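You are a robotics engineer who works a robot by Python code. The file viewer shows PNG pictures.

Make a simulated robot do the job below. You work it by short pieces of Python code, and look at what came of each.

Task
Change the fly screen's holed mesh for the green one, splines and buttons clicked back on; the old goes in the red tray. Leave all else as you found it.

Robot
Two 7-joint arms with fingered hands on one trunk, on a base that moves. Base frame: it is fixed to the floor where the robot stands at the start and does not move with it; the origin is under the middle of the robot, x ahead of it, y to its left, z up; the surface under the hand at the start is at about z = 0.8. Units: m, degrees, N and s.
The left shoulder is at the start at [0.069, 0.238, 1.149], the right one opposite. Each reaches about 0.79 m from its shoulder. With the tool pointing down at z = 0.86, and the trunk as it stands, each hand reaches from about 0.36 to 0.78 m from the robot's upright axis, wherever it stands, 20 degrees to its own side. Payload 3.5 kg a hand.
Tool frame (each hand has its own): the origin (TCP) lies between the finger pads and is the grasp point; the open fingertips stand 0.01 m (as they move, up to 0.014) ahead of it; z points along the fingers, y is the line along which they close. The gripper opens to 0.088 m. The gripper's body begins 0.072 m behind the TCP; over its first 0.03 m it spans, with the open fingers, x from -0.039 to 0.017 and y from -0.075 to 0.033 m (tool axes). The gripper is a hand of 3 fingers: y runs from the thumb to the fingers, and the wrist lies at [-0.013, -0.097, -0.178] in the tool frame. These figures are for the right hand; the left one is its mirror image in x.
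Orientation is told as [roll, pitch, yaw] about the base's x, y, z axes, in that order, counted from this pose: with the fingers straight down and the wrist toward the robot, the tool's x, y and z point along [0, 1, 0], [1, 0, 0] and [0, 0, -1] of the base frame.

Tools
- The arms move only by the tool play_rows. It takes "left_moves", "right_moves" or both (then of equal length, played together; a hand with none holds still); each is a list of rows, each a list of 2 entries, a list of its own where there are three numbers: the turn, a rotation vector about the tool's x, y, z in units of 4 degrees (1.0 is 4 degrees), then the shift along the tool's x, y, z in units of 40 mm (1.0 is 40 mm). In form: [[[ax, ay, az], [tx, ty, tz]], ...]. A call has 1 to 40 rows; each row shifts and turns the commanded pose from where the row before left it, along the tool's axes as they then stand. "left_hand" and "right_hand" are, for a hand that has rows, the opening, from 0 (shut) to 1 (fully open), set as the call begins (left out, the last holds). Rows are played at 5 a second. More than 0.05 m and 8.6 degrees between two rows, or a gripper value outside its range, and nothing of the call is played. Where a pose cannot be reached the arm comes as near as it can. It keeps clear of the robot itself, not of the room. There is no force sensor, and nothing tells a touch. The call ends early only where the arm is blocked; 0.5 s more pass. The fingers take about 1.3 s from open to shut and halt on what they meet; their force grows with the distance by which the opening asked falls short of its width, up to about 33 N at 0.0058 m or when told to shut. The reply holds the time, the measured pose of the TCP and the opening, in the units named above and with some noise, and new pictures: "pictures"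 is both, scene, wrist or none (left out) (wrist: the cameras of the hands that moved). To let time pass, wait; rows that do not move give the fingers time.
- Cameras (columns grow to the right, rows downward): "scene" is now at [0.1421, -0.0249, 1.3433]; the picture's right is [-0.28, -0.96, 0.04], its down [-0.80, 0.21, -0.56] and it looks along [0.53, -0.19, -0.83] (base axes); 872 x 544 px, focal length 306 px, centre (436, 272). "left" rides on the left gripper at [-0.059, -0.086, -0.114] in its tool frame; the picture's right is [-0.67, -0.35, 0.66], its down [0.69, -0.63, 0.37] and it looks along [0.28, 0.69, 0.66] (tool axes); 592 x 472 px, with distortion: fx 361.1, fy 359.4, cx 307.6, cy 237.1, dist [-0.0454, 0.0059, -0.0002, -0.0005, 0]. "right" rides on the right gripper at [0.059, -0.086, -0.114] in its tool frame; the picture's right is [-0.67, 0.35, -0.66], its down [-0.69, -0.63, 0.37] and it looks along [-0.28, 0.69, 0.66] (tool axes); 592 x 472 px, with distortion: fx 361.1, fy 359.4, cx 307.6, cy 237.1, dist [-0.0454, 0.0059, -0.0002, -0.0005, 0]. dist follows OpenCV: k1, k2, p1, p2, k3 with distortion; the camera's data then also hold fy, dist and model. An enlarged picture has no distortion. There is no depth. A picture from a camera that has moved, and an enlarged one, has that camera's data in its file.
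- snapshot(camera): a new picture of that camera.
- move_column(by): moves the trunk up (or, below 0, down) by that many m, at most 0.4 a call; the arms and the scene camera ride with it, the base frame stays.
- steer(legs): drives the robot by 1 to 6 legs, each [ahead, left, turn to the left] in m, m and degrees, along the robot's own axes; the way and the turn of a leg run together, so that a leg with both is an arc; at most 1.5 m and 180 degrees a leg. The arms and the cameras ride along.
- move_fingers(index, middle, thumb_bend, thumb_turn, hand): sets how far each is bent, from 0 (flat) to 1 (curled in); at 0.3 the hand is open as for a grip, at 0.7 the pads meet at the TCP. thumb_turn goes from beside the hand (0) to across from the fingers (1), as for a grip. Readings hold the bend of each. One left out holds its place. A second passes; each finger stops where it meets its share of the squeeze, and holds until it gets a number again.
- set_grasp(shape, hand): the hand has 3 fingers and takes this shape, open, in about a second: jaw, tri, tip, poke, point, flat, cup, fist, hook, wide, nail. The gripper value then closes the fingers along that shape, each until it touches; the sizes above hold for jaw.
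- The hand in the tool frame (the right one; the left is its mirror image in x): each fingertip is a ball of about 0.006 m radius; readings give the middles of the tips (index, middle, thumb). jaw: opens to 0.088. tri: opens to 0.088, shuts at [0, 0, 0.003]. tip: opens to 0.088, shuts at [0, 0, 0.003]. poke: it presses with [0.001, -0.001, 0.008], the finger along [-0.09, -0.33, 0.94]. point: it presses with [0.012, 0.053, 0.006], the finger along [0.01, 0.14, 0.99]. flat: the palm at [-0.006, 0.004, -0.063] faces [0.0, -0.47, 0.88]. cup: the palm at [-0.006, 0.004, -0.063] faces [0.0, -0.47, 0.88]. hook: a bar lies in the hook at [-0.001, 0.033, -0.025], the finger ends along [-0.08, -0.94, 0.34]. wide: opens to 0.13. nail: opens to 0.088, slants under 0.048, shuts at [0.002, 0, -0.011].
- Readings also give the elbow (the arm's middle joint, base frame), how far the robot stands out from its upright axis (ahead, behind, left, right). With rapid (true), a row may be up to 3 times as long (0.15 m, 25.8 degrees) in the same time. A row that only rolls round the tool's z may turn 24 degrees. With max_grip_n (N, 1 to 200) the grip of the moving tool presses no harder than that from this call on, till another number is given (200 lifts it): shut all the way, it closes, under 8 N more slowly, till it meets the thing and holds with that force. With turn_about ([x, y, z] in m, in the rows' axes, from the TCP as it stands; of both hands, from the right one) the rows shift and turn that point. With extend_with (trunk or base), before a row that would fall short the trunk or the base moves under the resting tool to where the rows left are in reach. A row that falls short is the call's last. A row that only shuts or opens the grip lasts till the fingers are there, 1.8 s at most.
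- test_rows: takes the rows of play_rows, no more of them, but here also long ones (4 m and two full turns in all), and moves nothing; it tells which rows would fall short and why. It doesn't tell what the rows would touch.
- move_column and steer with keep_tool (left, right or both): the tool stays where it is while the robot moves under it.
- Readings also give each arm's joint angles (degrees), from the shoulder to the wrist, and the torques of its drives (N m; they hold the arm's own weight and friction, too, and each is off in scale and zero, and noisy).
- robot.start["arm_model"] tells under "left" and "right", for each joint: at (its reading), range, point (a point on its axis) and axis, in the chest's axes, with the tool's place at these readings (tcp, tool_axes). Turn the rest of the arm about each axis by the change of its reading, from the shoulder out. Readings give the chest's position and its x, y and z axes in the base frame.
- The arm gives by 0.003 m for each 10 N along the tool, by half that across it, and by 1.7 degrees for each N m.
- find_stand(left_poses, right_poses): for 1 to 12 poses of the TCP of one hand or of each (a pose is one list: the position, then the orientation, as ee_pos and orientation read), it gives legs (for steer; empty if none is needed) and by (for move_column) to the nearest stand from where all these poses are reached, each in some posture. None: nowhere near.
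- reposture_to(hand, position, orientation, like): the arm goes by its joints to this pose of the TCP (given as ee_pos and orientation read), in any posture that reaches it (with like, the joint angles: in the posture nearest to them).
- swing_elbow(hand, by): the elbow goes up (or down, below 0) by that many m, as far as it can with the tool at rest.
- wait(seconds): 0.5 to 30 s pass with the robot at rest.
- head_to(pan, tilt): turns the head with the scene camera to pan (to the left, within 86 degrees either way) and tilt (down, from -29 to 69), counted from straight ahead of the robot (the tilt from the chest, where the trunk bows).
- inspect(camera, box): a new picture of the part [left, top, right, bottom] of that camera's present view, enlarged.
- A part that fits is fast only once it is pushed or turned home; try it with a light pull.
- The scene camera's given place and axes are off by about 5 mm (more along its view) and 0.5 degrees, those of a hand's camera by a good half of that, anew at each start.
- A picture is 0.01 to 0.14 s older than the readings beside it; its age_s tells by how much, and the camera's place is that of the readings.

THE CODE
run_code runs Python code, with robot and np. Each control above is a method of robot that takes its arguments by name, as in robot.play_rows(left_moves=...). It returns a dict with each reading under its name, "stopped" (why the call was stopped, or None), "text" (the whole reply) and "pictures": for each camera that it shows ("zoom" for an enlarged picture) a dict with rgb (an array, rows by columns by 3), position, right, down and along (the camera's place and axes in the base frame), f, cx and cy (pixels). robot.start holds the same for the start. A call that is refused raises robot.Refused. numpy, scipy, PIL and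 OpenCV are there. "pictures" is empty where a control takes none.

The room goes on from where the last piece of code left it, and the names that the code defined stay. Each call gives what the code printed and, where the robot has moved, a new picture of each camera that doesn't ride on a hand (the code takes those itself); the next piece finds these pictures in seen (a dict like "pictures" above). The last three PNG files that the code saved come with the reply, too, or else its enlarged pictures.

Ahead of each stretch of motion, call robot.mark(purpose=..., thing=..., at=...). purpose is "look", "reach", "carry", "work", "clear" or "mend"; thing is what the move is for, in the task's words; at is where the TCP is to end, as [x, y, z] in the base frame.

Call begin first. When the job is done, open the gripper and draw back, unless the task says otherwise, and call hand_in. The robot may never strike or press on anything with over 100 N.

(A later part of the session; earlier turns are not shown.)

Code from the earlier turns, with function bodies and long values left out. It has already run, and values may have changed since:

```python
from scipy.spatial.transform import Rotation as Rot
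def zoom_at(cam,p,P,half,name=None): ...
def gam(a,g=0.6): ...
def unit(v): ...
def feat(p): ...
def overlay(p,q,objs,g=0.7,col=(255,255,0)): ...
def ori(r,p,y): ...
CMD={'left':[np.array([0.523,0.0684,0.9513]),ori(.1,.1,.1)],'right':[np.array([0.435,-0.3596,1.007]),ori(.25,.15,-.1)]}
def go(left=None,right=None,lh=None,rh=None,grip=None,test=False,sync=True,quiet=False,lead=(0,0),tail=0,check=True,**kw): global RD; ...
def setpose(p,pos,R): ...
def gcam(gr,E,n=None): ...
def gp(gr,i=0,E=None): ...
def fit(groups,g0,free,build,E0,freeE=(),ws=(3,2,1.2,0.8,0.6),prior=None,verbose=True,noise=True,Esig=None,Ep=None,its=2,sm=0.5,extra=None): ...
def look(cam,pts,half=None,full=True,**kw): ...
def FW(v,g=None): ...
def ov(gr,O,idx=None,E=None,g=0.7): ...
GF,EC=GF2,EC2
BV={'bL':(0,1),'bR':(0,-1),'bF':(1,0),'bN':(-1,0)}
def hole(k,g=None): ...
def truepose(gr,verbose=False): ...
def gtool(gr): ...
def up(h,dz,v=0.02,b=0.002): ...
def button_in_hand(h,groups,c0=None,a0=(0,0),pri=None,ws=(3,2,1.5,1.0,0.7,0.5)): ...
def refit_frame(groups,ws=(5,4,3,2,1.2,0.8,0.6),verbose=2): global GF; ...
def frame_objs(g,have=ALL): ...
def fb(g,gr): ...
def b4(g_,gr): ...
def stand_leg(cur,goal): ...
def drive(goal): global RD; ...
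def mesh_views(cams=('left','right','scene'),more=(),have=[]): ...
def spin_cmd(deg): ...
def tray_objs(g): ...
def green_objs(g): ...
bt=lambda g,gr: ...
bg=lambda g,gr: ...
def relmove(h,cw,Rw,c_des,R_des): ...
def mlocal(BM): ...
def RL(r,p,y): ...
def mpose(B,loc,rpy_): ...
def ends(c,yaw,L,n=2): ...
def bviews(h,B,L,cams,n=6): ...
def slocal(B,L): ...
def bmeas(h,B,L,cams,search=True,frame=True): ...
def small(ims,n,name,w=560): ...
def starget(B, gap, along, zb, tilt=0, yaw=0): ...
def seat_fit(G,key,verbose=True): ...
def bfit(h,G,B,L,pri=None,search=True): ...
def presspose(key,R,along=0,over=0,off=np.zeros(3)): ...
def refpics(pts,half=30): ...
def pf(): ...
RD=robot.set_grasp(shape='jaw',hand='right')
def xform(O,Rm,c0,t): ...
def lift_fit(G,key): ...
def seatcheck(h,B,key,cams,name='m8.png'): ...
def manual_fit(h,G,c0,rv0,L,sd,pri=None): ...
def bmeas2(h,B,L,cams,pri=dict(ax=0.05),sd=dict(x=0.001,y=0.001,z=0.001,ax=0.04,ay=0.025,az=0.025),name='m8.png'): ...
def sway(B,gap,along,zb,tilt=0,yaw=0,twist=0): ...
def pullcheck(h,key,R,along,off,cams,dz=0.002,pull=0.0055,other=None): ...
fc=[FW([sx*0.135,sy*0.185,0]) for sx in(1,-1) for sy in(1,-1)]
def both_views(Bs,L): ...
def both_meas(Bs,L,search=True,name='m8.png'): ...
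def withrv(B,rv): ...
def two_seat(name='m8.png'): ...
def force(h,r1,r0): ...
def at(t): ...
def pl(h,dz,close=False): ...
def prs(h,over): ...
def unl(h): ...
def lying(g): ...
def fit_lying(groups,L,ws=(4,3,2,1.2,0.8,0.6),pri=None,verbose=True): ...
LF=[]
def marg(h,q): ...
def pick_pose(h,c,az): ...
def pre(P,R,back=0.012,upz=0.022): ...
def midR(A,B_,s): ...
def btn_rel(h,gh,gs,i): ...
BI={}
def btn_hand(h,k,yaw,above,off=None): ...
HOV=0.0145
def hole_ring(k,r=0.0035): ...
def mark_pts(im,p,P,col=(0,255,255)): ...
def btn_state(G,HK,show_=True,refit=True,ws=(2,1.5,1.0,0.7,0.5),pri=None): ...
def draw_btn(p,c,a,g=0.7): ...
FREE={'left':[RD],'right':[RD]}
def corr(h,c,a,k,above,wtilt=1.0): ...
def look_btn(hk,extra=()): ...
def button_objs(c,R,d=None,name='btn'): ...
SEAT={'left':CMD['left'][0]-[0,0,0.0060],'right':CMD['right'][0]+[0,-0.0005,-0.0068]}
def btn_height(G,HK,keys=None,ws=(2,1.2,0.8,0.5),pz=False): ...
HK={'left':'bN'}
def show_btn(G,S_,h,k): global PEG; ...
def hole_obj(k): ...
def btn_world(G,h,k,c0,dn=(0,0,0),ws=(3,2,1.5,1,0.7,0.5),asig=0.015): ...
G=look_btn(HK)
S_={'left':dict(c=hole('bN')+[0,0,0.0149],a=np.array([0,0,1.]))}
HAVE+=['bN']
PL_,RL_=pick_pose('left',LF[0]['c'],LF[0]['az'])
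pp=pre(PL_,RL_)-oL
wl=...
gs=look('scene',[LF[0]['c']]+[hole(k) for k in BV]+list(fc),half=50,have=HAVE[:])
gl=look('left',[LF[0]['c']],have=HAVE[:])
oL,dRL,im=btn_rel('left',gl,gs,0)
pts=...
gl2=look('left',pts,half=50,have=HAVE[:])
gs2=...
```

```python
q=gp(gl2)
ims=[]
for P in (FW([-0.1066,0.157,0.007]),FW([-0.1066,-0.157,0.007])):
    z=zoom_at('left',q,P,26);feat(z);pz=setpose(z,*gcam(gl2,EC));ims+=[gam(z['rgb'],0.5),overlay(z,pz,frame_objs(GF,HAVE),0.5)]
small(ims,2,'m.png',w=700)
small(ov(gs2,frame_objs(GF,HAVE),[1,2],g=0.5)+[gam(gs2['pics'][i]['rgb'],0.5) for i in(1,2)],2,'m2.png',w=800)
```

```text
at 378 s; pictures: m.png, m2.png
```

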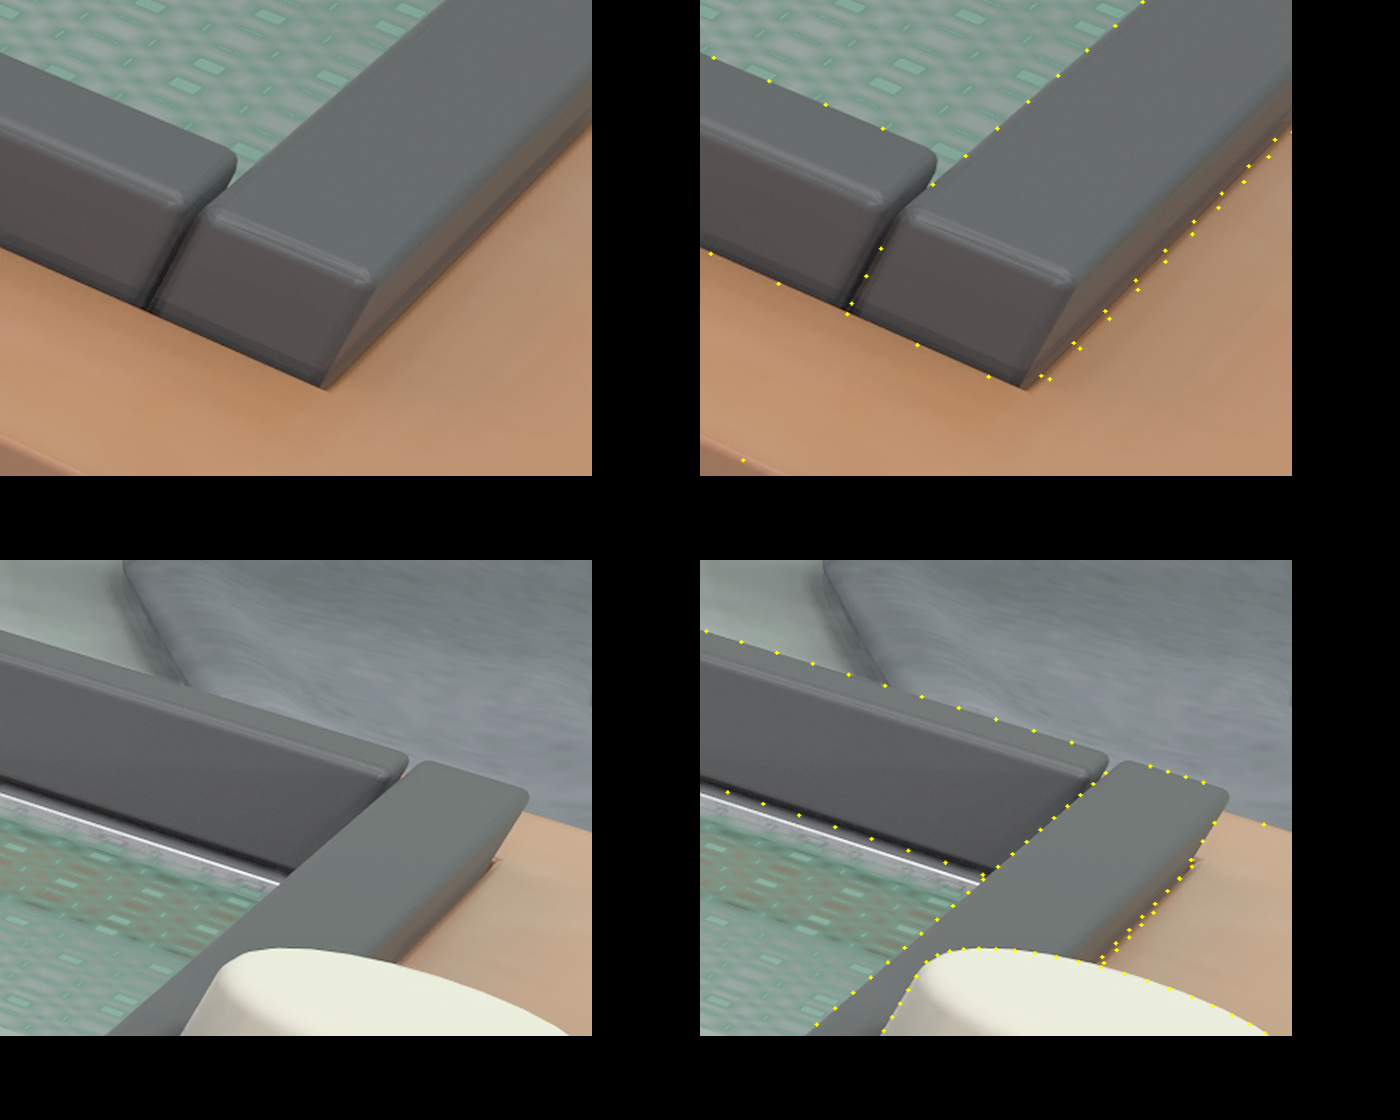

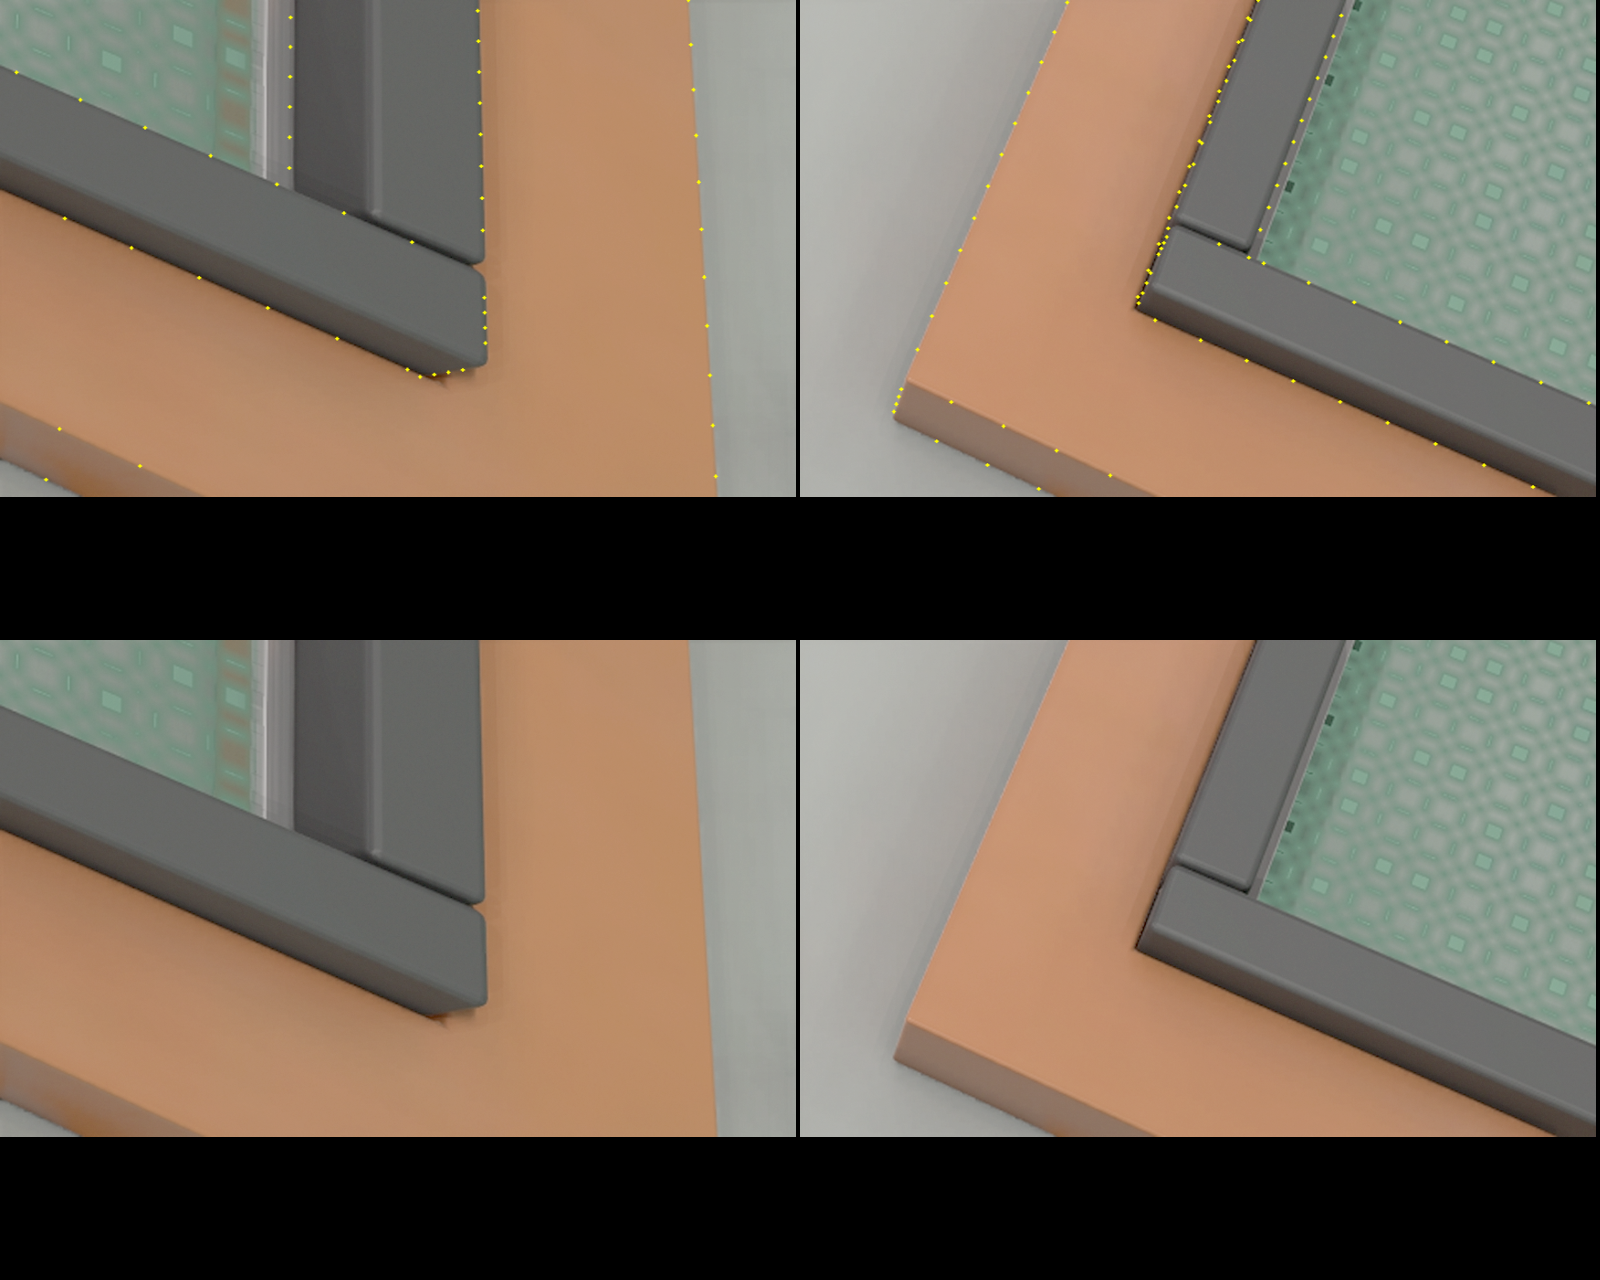

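```python
PL_,RL_=pick_pose('left',LF[0]['c'],LF[0]['az'])
cl=(PL_-oL-[0.0006,-0.0006,0.0003],dRL.T@RL_)
go(left=[(cl[0],cl[1],0.04)],quiet=True)
go(left=[],lh=0,grip=20)
gl=look('left',[LF[0]['c']],have=HAVE[:]);gs=look('scene',[LF[0]['c']]+list(fc),half=50,have=HAVE[:])
cin,ain,c,a,O=button_in_hand('left',[gl,gs],np.array([0.001,-0.0005,0.006]));BI['left']=(cin,ain)
small(ov(gl,O,[1])+ov(gs,O,[1]),2,'m.png',w=640)
```

```text
t 381.0 rows 1
left pos [0.3852 0.2772 0.8209] rpy [-51.9, 0.1, -23.9] err mm [ 1.4 -3.7 -2.3] deg [-0.5  0.   0.3] w 0.0282 
   q [6.6, 66.4, -20.6, 98.4, 142.1, -56.8, -6.6] elb [0.089, 0.5154, 1.0148] 
   tq [4.6, 9.81, 5.88, 0.62, 0.38, 0.11, 0.18] tips [[-0.0046, 0.0171, 0.0032], [0.0097, 0.0179, 0.0028], [-0.0001, -0.0237, 0.0029]]
n [781, 1317] med|e| [0.2, 0.25]
x=0.0015(0.0002) y=-0.0021(0.0002) z=0.0054(0.0002) ax=-0.0385(0.0093) ay=0.0106(0.0090)
in tool [ 0.0015 -0.0021  0.0054] [-0.0106 -0.0385 -0.9992] true-cmd [ 0.8 -2.6 -3.1]
at 381 s; pictures: scene, m.png
```

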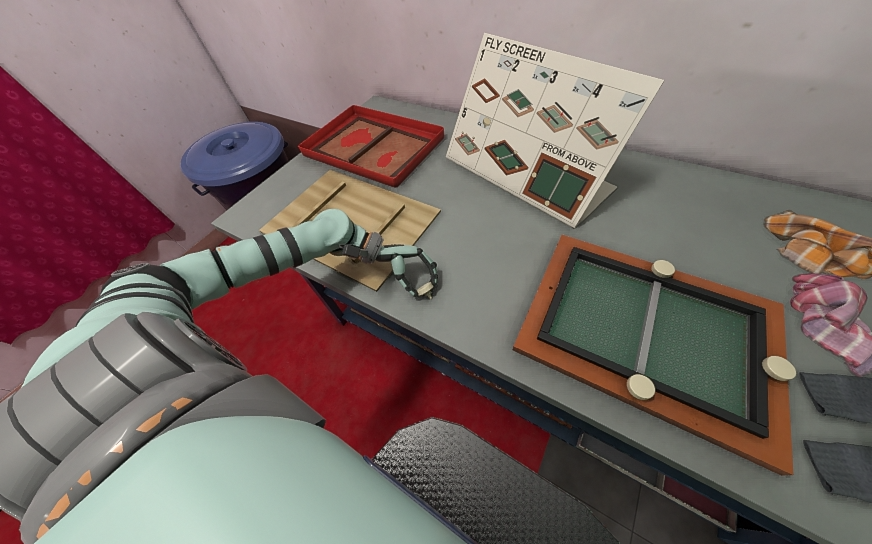

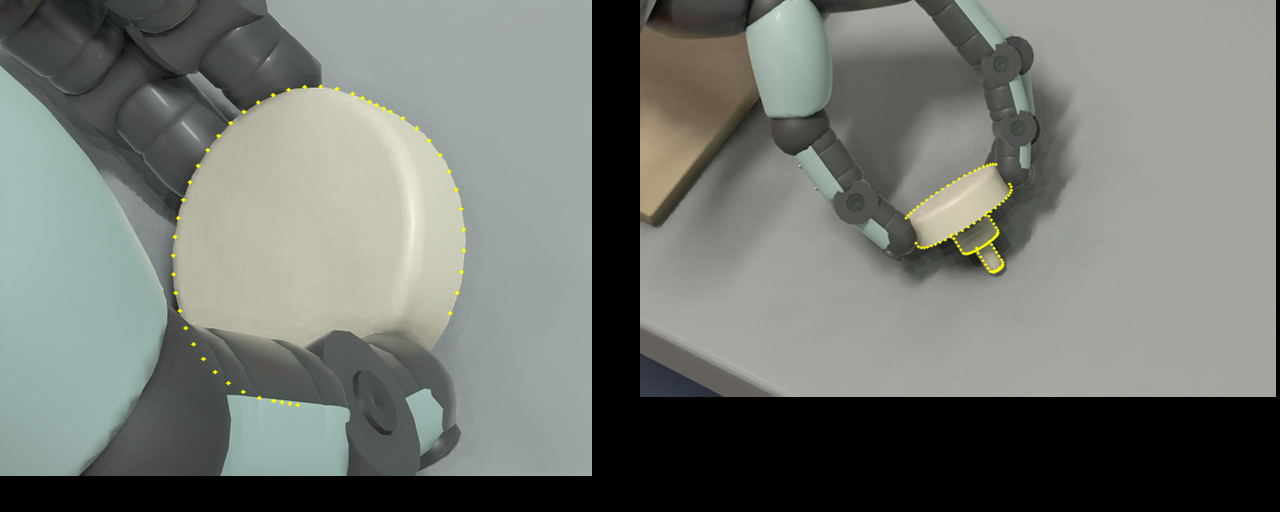

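```python
BI['left']=(cin,unit(ain*[0.6,0.7,1]))
hl=btn_hand('left','bL',-4,HOV,np.array([0.0006,-0.002,0.0]))
wl=[up('left',0.04,0.07,0.02),(np.array([0.45,0.15,0.895]),midR(CMD['left'][1],hl[1],0.7),0.18,0.05),(hl[0]+[0,0.0,0.033],hl[1],0.18,0.022),(hl[0],hl[1],0.05)]
robot.mark(purpose='carry',thing='the button to the left hole',at=[float(v) for v in hl[0]])
go(left=wl)
FREE['left']=[RD]
HK={'left':'bL'};PEG=False
G=look_btn(HK);refit_frame([G['scene']],ws=(2,1.2,0.8,0.6),verbose=0)
truepose(G['left']);p,R=gtool(G['left'])
S_=btn_world(G,'left','bL',p+R@BI['left'][0],ws=(3,2,1.5,1,0.7,0.5))
show_btn(G,S_,'left','bL')
```

```text
t 385.2 rows 15
left pos [0.5026 0.0547 0.8545] rpy [-1.0, 1.4, -4.1] err mm [ 0.7 -2.8  1.2] deg [-0.6 -0.1 -0.1] w 0.0227 
   q [62.9, 37.5, -63.3, 108.0, 62.0, -99.9, 106.1] elb [0.3251, 0.354, 1.0268] 
   tq [12.41, 3.7, 6.73, 0.13, -0.3, -0.09, 0.15] tips [[-0.0062, 0.0175, 0.0032], [0.0095, 0.0169, 0.0039], [0.0008, -0.0218, 0.0024]]
frame moved mm [-0.   0.1] deg -0.01
n [997, 265] med|e| [0.22, 0.11]
x=0.5006(0.0004) y=0.0559(0.0001) z=0.8472(0.0004) ax=-0.0087(0.0126) ay=0.0051(0.0124)
scene [-0.    0.   -0.13] [ 0.02  0.01 -0.  ]
left [-0.17 -1.43 -0.49] [-0.    0.06  0.04]
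left bL centre-seat mm [ 0.1 -1.3 13.7] tip-hole mm [ 0.  -1.5  3.8] tilt [0.3 0.5] in tool [ 0.0013 -0.0015  0.0062] true-cmd [ 0.2 -2.8  0.1]
at 385 s; pictures: scene, m.png
```

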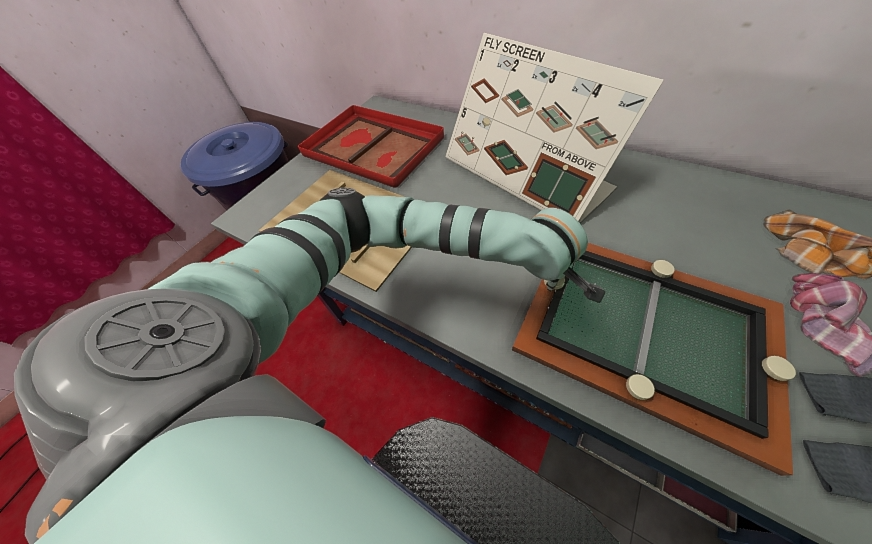

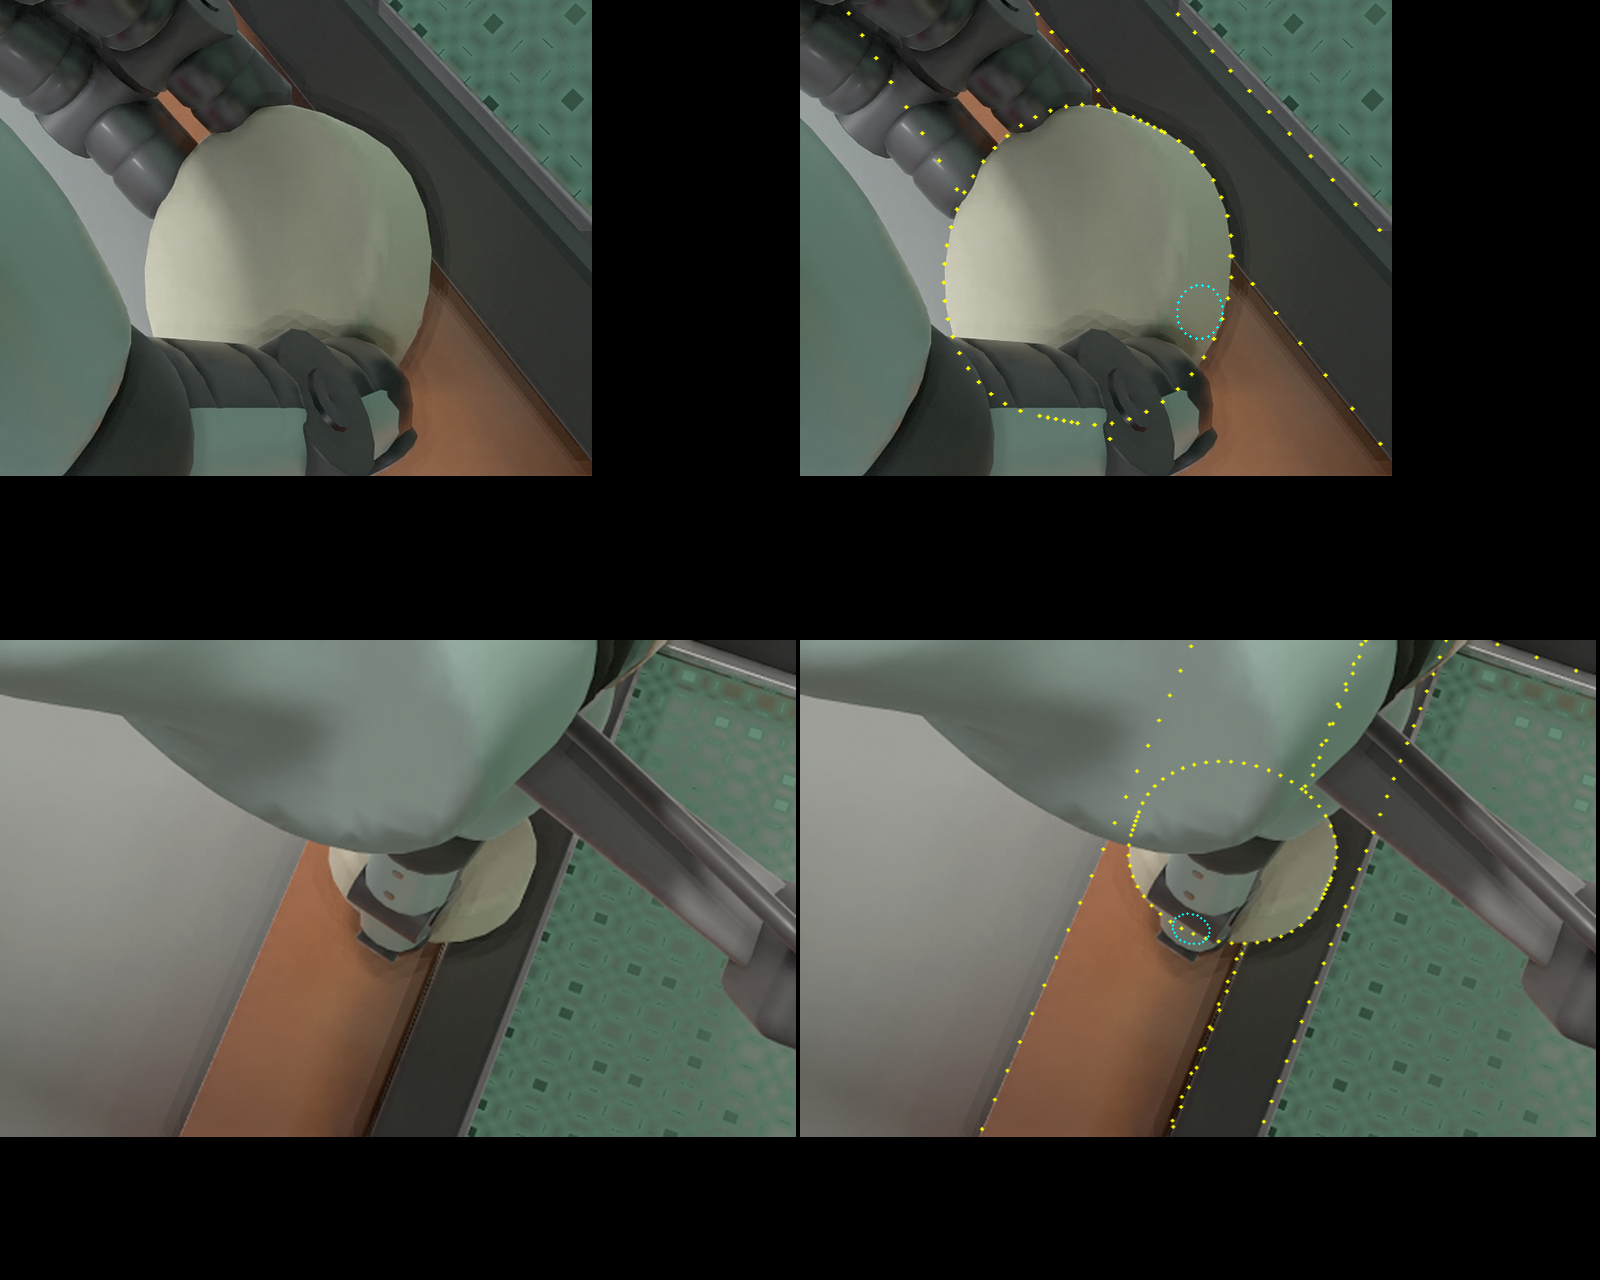

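```python
BI['left']=(S_['left']['cin'],S_['left']['ain'])
l1=corr('left',S_['left']['c']+[0,0.0002,0],S_['left']['a'],'bL',0.0122,0.6);l2=(l1[0]-[0,0,0.0057],l1[1])
robot.mark(purpose='carry',thing='the button into the left hole',at=[float(v) for v in l2[0]])
go(left=[(l1[0],l1[1],0.010,0.001),(l2[0],l2[1],0.008)])
print(force('left',RD,FREE['left']))
G=look_btn(HK)
truepose(G['left']);p,R=gtool(G['left'])
S_=btn_world(G,'left','bL',p+R@BI['left'][0],ws=(2,1.5,1,0.7,0.5))
show_btn(G,S_,'left','bL')
```

```text
t 386.5 rows 5
left pos [0.5025 0.0565 0.8467] rpy [-0.7, 1.3, -4.0] err mm [ 0.7 -2.   0.6] deg [-0.7 -0.   0. ] w 0.0251 
   q [62.2, 37.3, -63.8, 107.6, 60.4, -99.2, 105.7] elb [0.321, 0.3521, 1.0215] 
   tq [11.43, 3.23, 6.07, 0.47, -0.42, -0.07, 0.17] tips [[-0.0048, 0.0173, 0.0033], [0.0088, 0.0173, 0.0032], [-0.001, -0.0232, 0.0035]]
(array([ 1. , -0.6, -1.7]), np.float64(-0.7))
n [988, 233] med|e| [0.22, 0.05]
x=0.5006(0.0003) y=0.0572(0.0001) z=0.8399(0.0004) ax=0.0058(0.0123) ay=0.0022(0.0122)
scene [-0.04  0.05 -0.2 ] [0.02 0.01 0.  ]
left [ 0.3  -1.67  0.03] [-0.   -0.02  0.05]
left bL centre-seat mm [0.1 0.  6.4] tip-hole mm [ 0.1  0.2 -3.5] tilt [ 0.1 -0.3] in tool [ 0.0012 -0.0016  0.0063] true-cmd [ 0.5 -2.6  0.1]
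at 386 s; pictures: scene, m.png
```

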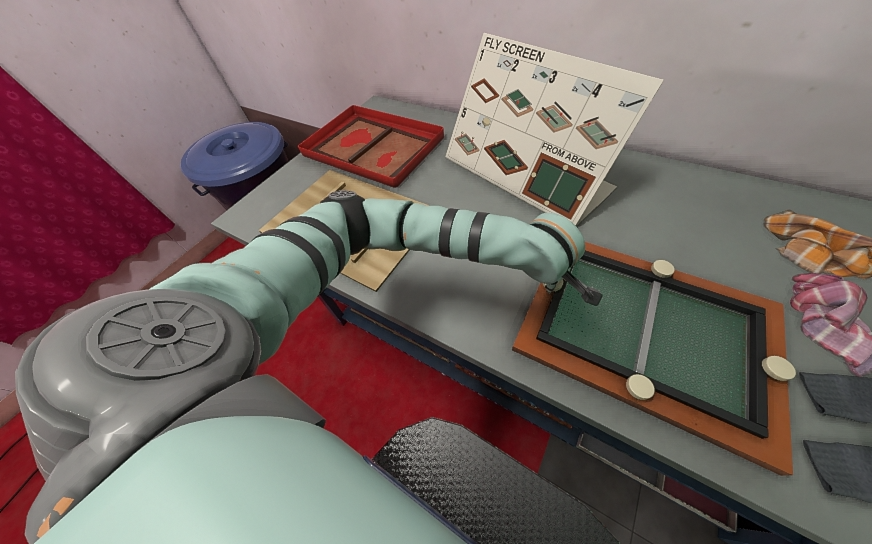

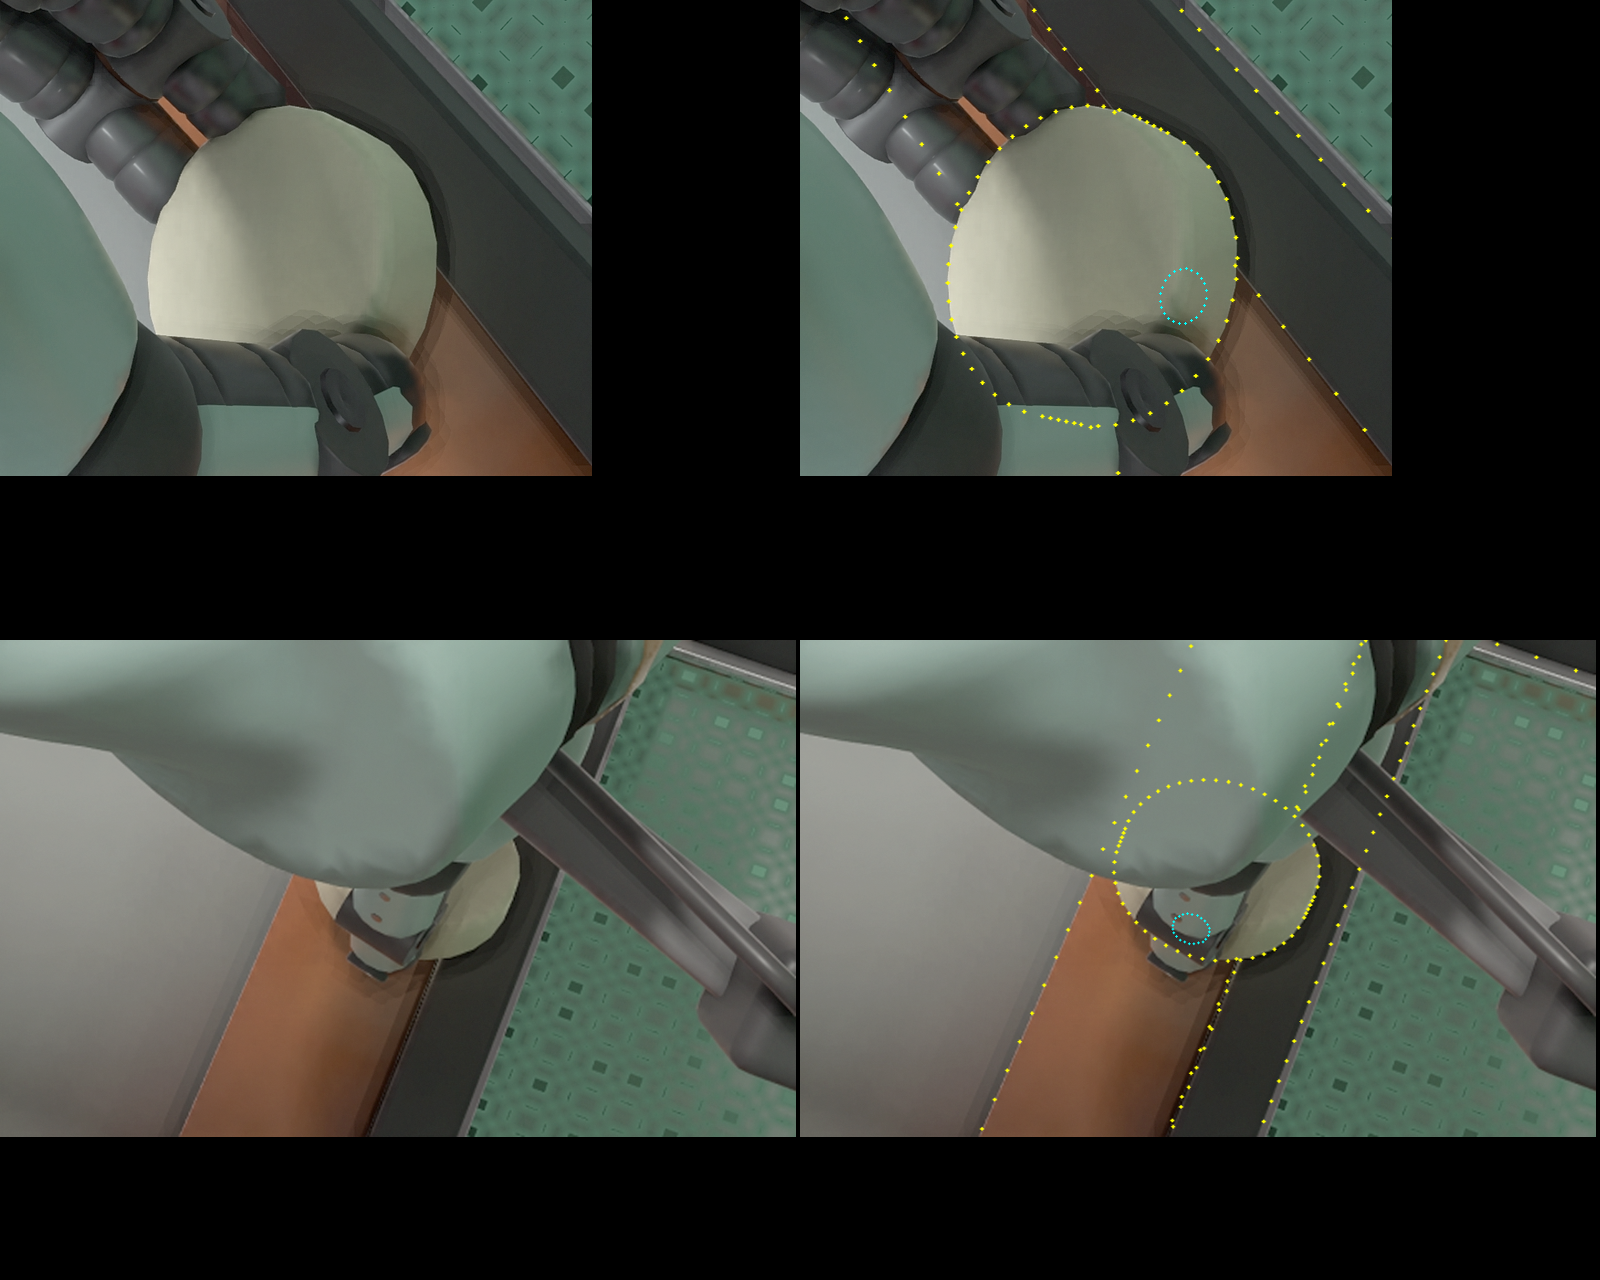

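```python
FREE['left'].append(RD)
SEAT['left']=CMD['left'][0]+[0,0,-0.0064]
robot.mark(purpose='work',thing='press the left button home',at=[float(v) for v in SEAT['left']])
go(left=[(SEAT['left']-[0,0,0.0095],CMD['left'][1],0.012)],tail=1)
print(force('left',RD,FREE['left']))
G=look_btn(HK);refit_frame([G['scene']],ws=(2,1.2,0.8,0.6),verbose=0);truepose(G['left'])
S_=btn_world(G,'left','bL',hole('bL')+[0,0,0.0149],ws=(2,1.5,1,0.7,0.5));btn_height(G,HK);btn_height([G['scene']],HK)
show_btn(G,S_,'left','bL')
```

```text
t 388.6 rows 9
left pos [0.5038 0.0556 0.8386] rpy [-0.9, 0.8, -3.9] err mm [ 2.  -2.9  8.4] deg [-0.9 -0.5  0.1] w 0.0252 
   q [61.3, 36.8, -64.2, 106.5, 58.1, -97.4, 105.1] elb [0.317, 0.3542, 1.0159] 
   tq [4.13, 2.75, -0.76, -2.08, 1.23, 0.19, 0.05] tips [[-0.0054, 0.0165, 0.0029], [0.0098, 0.016, 0.0034], [-0.0011, -0.0235, 0.0019]]
(array([  0.4,  -1.2, -19.4]), np.float64(-18.9))
frame moved mm [ 0.1 -0.1] deg 0.0
n [973, 215] med|e| [0.22, 0.06]
x=0.5005(0.0004) y=0.0570(0.0001) z=0.8334(0.0004) ax=0.0082(0.0125) ay=0.0008(0.0119)
scene [ 0.06 -0.02 -0.2 ] [0.01 0.02 0.  ]
left [-0.69 -0.7  -0.3 ] [ 0.02 -0.03  0.07]
left bL centre-seat mm [ 0.  -0.  -0.1] tip-hole mm [ -0.    0.2 -10. ] tilt [ 0.  -0.5] in tool [ 0.0014 -0.0027  0.0044] true-cmd [ 1.3 -3.   7.6]
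bL height over seat mm -0.08
bL height over seat mm -0.31
at 389 s; pictures: scene, m.png
```

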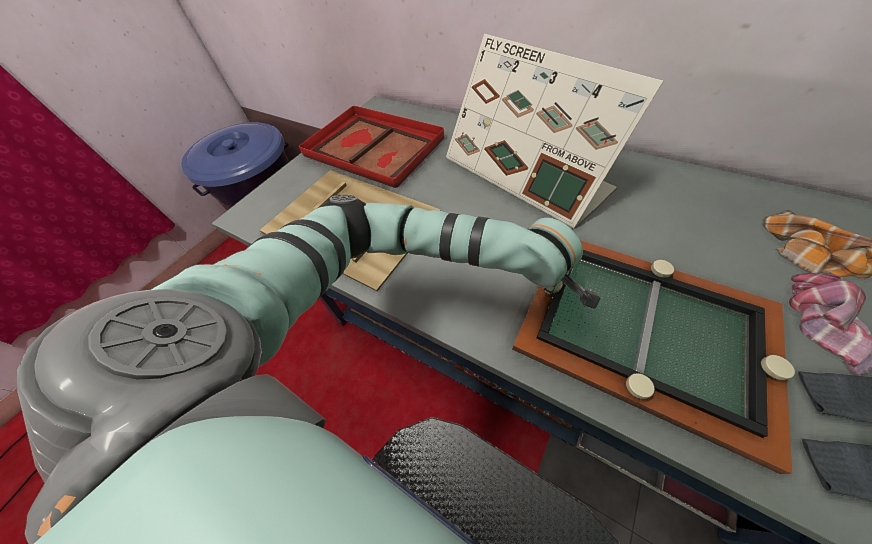

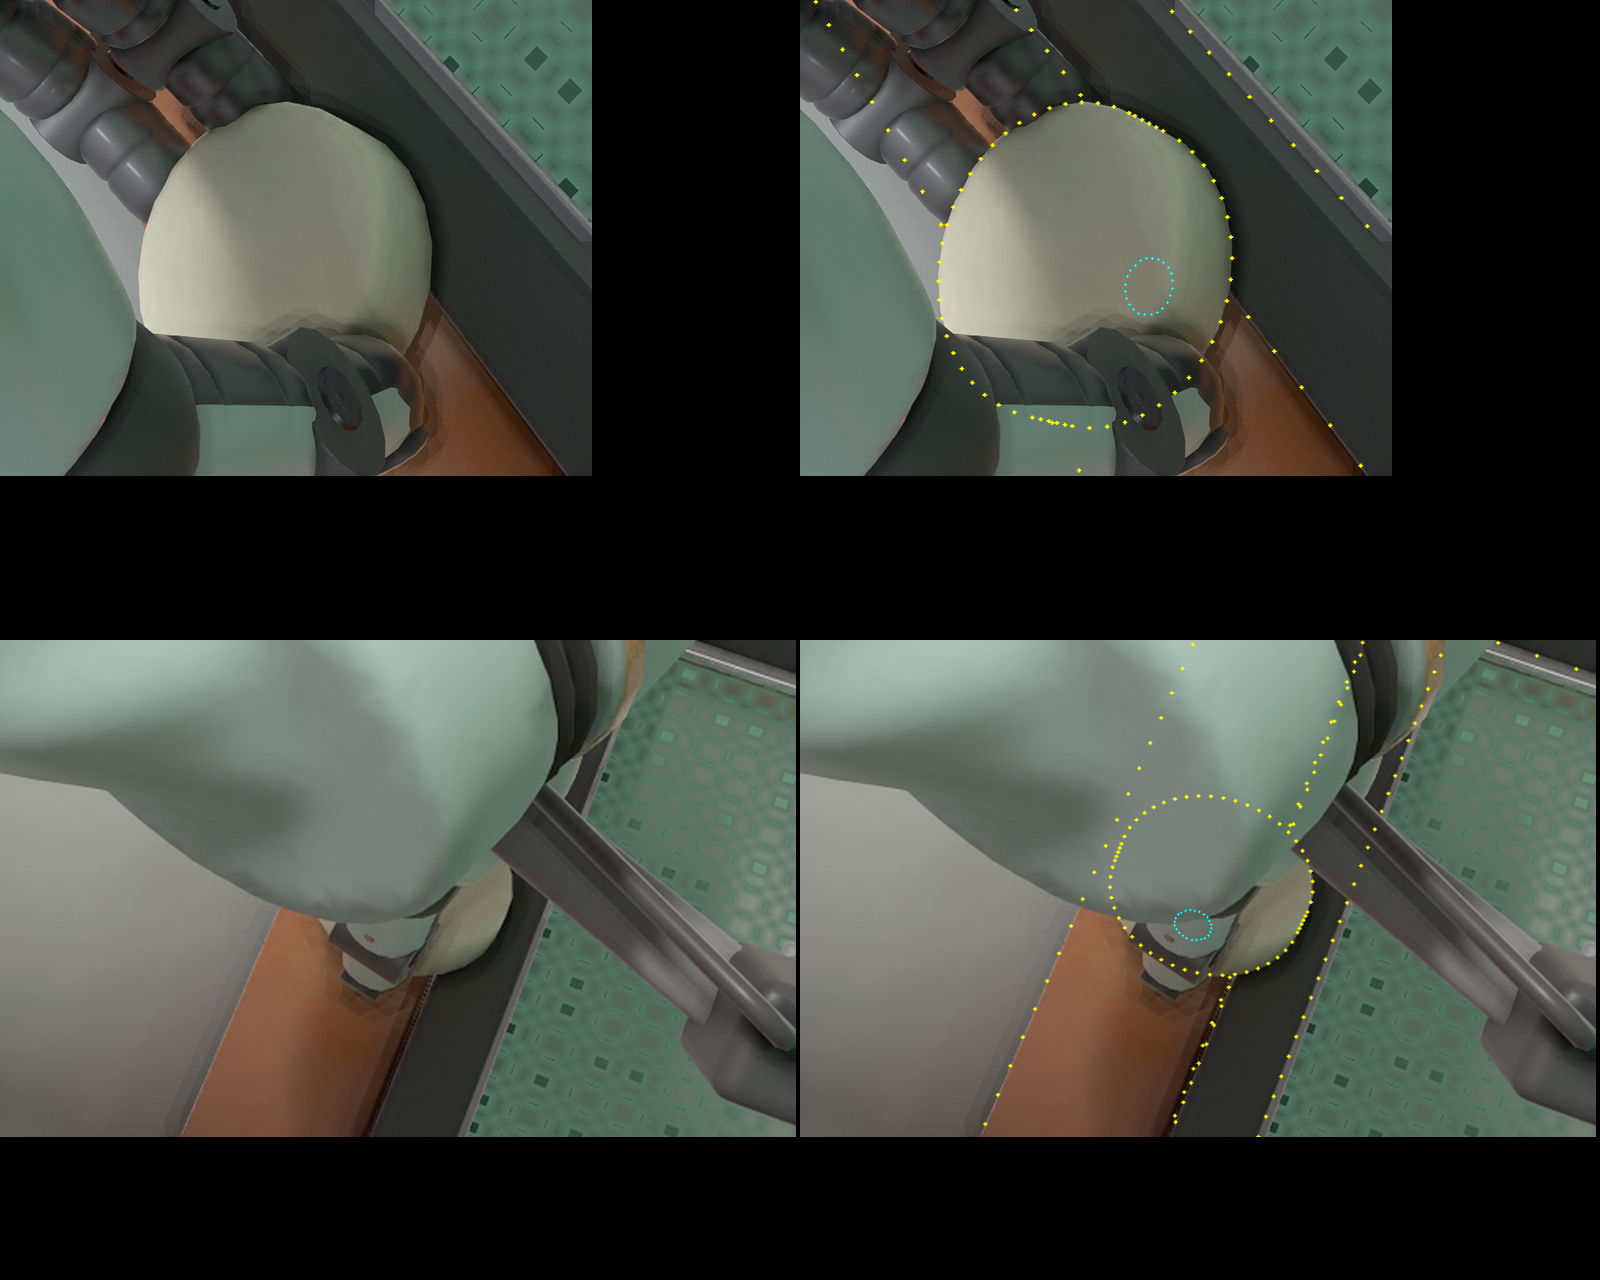

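```python
robot.mark(purpose='work',thing='light pull on the left button',at=[float(v) for v in SEAT['left']+[0,0,0.0026]])
go(left=[(SEAT['left']+[0,0,0.0026],CMD['left'][1],0.014)],tail=1)
print(force('left',RD,FREE['left']))
G=look_btn(HK);truepose(G['left']);truepose_scene=fit([G['scene']],GF,[],fb,EC,ws=(2,1.2,0.8,0.6),verbose=False)
btn_height(G,HK);btn_height([G['scene']],HK);btn_height([G['left']],HK)
for k,g in G.items(): print(k,np.round(g['n'][:3]*1000,2),np.round(np.degrees(g['n'][3:]),2))
print('true-cmd vs frame',np.round((gtool(G['left'])[0]-CMD['left'][0])*1000,1))
S_={'left':dict(c=hole('bL')+[0,0,0.0149],a=np.array([0,0,1.]))}
show_btn(G,S_,'left','bL')
```

```text
t 390.1 rows 6
left pos [0.5027 0.0556 0.8416] rpy [-0.7, 1.2, -4.2] err mm [ 0.9 -2.9 -0.7] deg [-0.7 -0.1 -0.2] w 0.024 
   q [61.6, 37.0, -63.9, 107.2, 59.3, -98.6, 105.4] elb [0.3195, 0.3518, 1.019] 
   tq [14.03, 4.34, 7.76, 0.79, -0.86, -0.14, 0.21] tips [[-0.0054, 0.0165, 0.0029], [0.0102, 0.0167, 0.0036], [-0.0011, -0.0235, 0.0019]]
(array([0.8, 0.2, 4.1]), np.float64(4.9))
bL height over seat mm 0.16
bL height over seat mm 0.12
bL height over seat mm 0.19
scene [-0.45 -0.13 -0.41] [-0.08  0.06  0.13]
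left [-0.21 -1.67 -1.68] [-0.02  0.02  0.12]
true-cmd vs frame [ 0.5 -3.  -2.1]
at 390 s; pictures: scene, m.png
```

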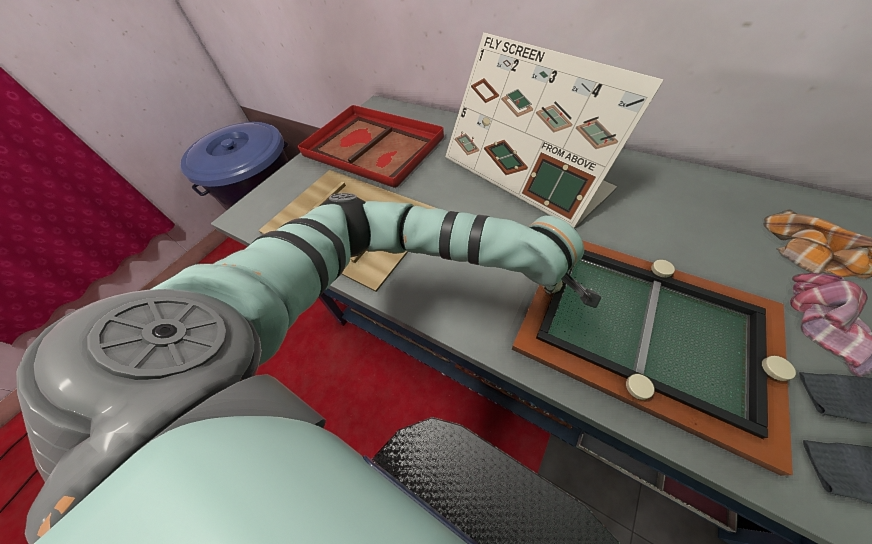

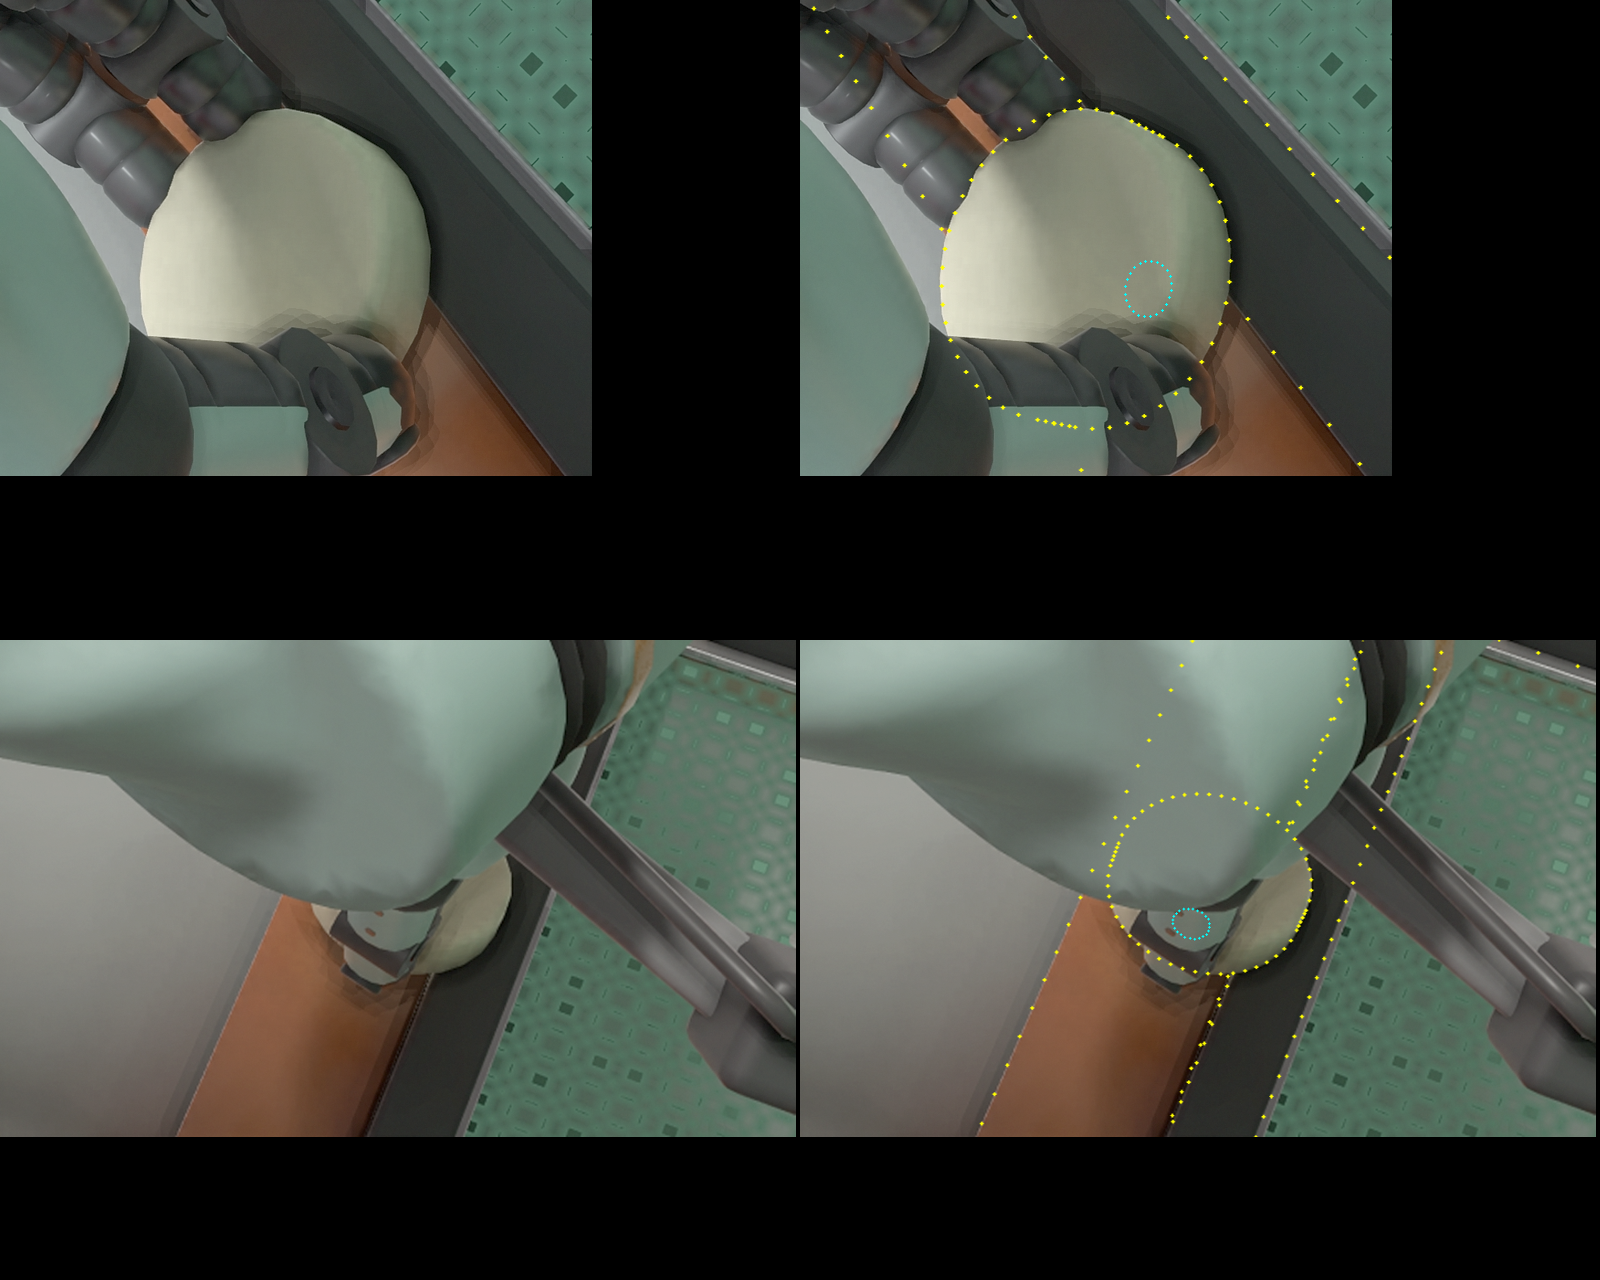

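```python
end=np.array([0.44,0.22,0.96])
robot.mark(purpose='clear',thing='the left button',at=[float(v) for v in end])
go(left=[(SEAT['left'],CMD['left'][1],0.012)],quiet=True)
HAVE+=['bL']
go(left=[up('left',0.045,0.08,0.025),(end,ori(0,0,-55),0.18)],lead=(3,0),lh=0.8)
gs=look('scene',[hole(k)+[0,0,0.01] for k in BV]+[FW([sx*0.1,sy*0.157,0.005]) for sx in(-1,1) for sy in(-1,1)],half=45,have=HAVE[:])
refit_frame([gs],ws=(3,2,1.2,0.8,0.6))
gl=look('left',[hole(k)+[0,0,0.01] for k in BV]+[FW([sx*0.1,sy*0.157,0.005]) for sx in(-1,1) for sy in(-1,1)],half=45,have=HAVE[:]);truepose(gl)
btn_height([gs,gl],None,list(BV))
small(ov(gs,fb(GF,gs),range(1,9),g=0.6),3,'m.png',w=590)
small(ov(gl,fb(GF,gl),g=0.6),3,'m2.png',w=590)
```

```text
t 395.9 rows 15
left pos [0.44   0.2185 0.959 ] rpy [-0.1, -0.5, -54.9] err mm [ 0.  -1.5 -1. ] deg [-0.5 -0.2  0.1] w 0.0726 
   q [49.4, 81.7, -40.7, 123.7, 105.1, -61.3, 13.8] elb [0.1932, 0.5169, 1.1332] 
   tq [8.5, 7.85, 6.45, -1.75, -0.01, 0.27, 0.15] tips [[-0.0056, 0.041, 0.0036], [0.0092, 0.0408, 0.0034], [-0.0004, -0.0422, 0.0027]]
n [1707] med|e| [0.17]
cx=0.5082(0.0006) cy=-0.1166(0.0009) yaw=0.0389(0.0018)
scene [-0.   -0.   -0.14] [0.02 0.02 0.  ]
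frame moved mm [0.4 0.6] deg -0.14
bL height over seat mm -0.18
bR height over seat mm -0.15
bF height over seat mm -0.14
bN height over seat mm -0.15
at 396 s; pictures: scene, m.png, m2.png
```

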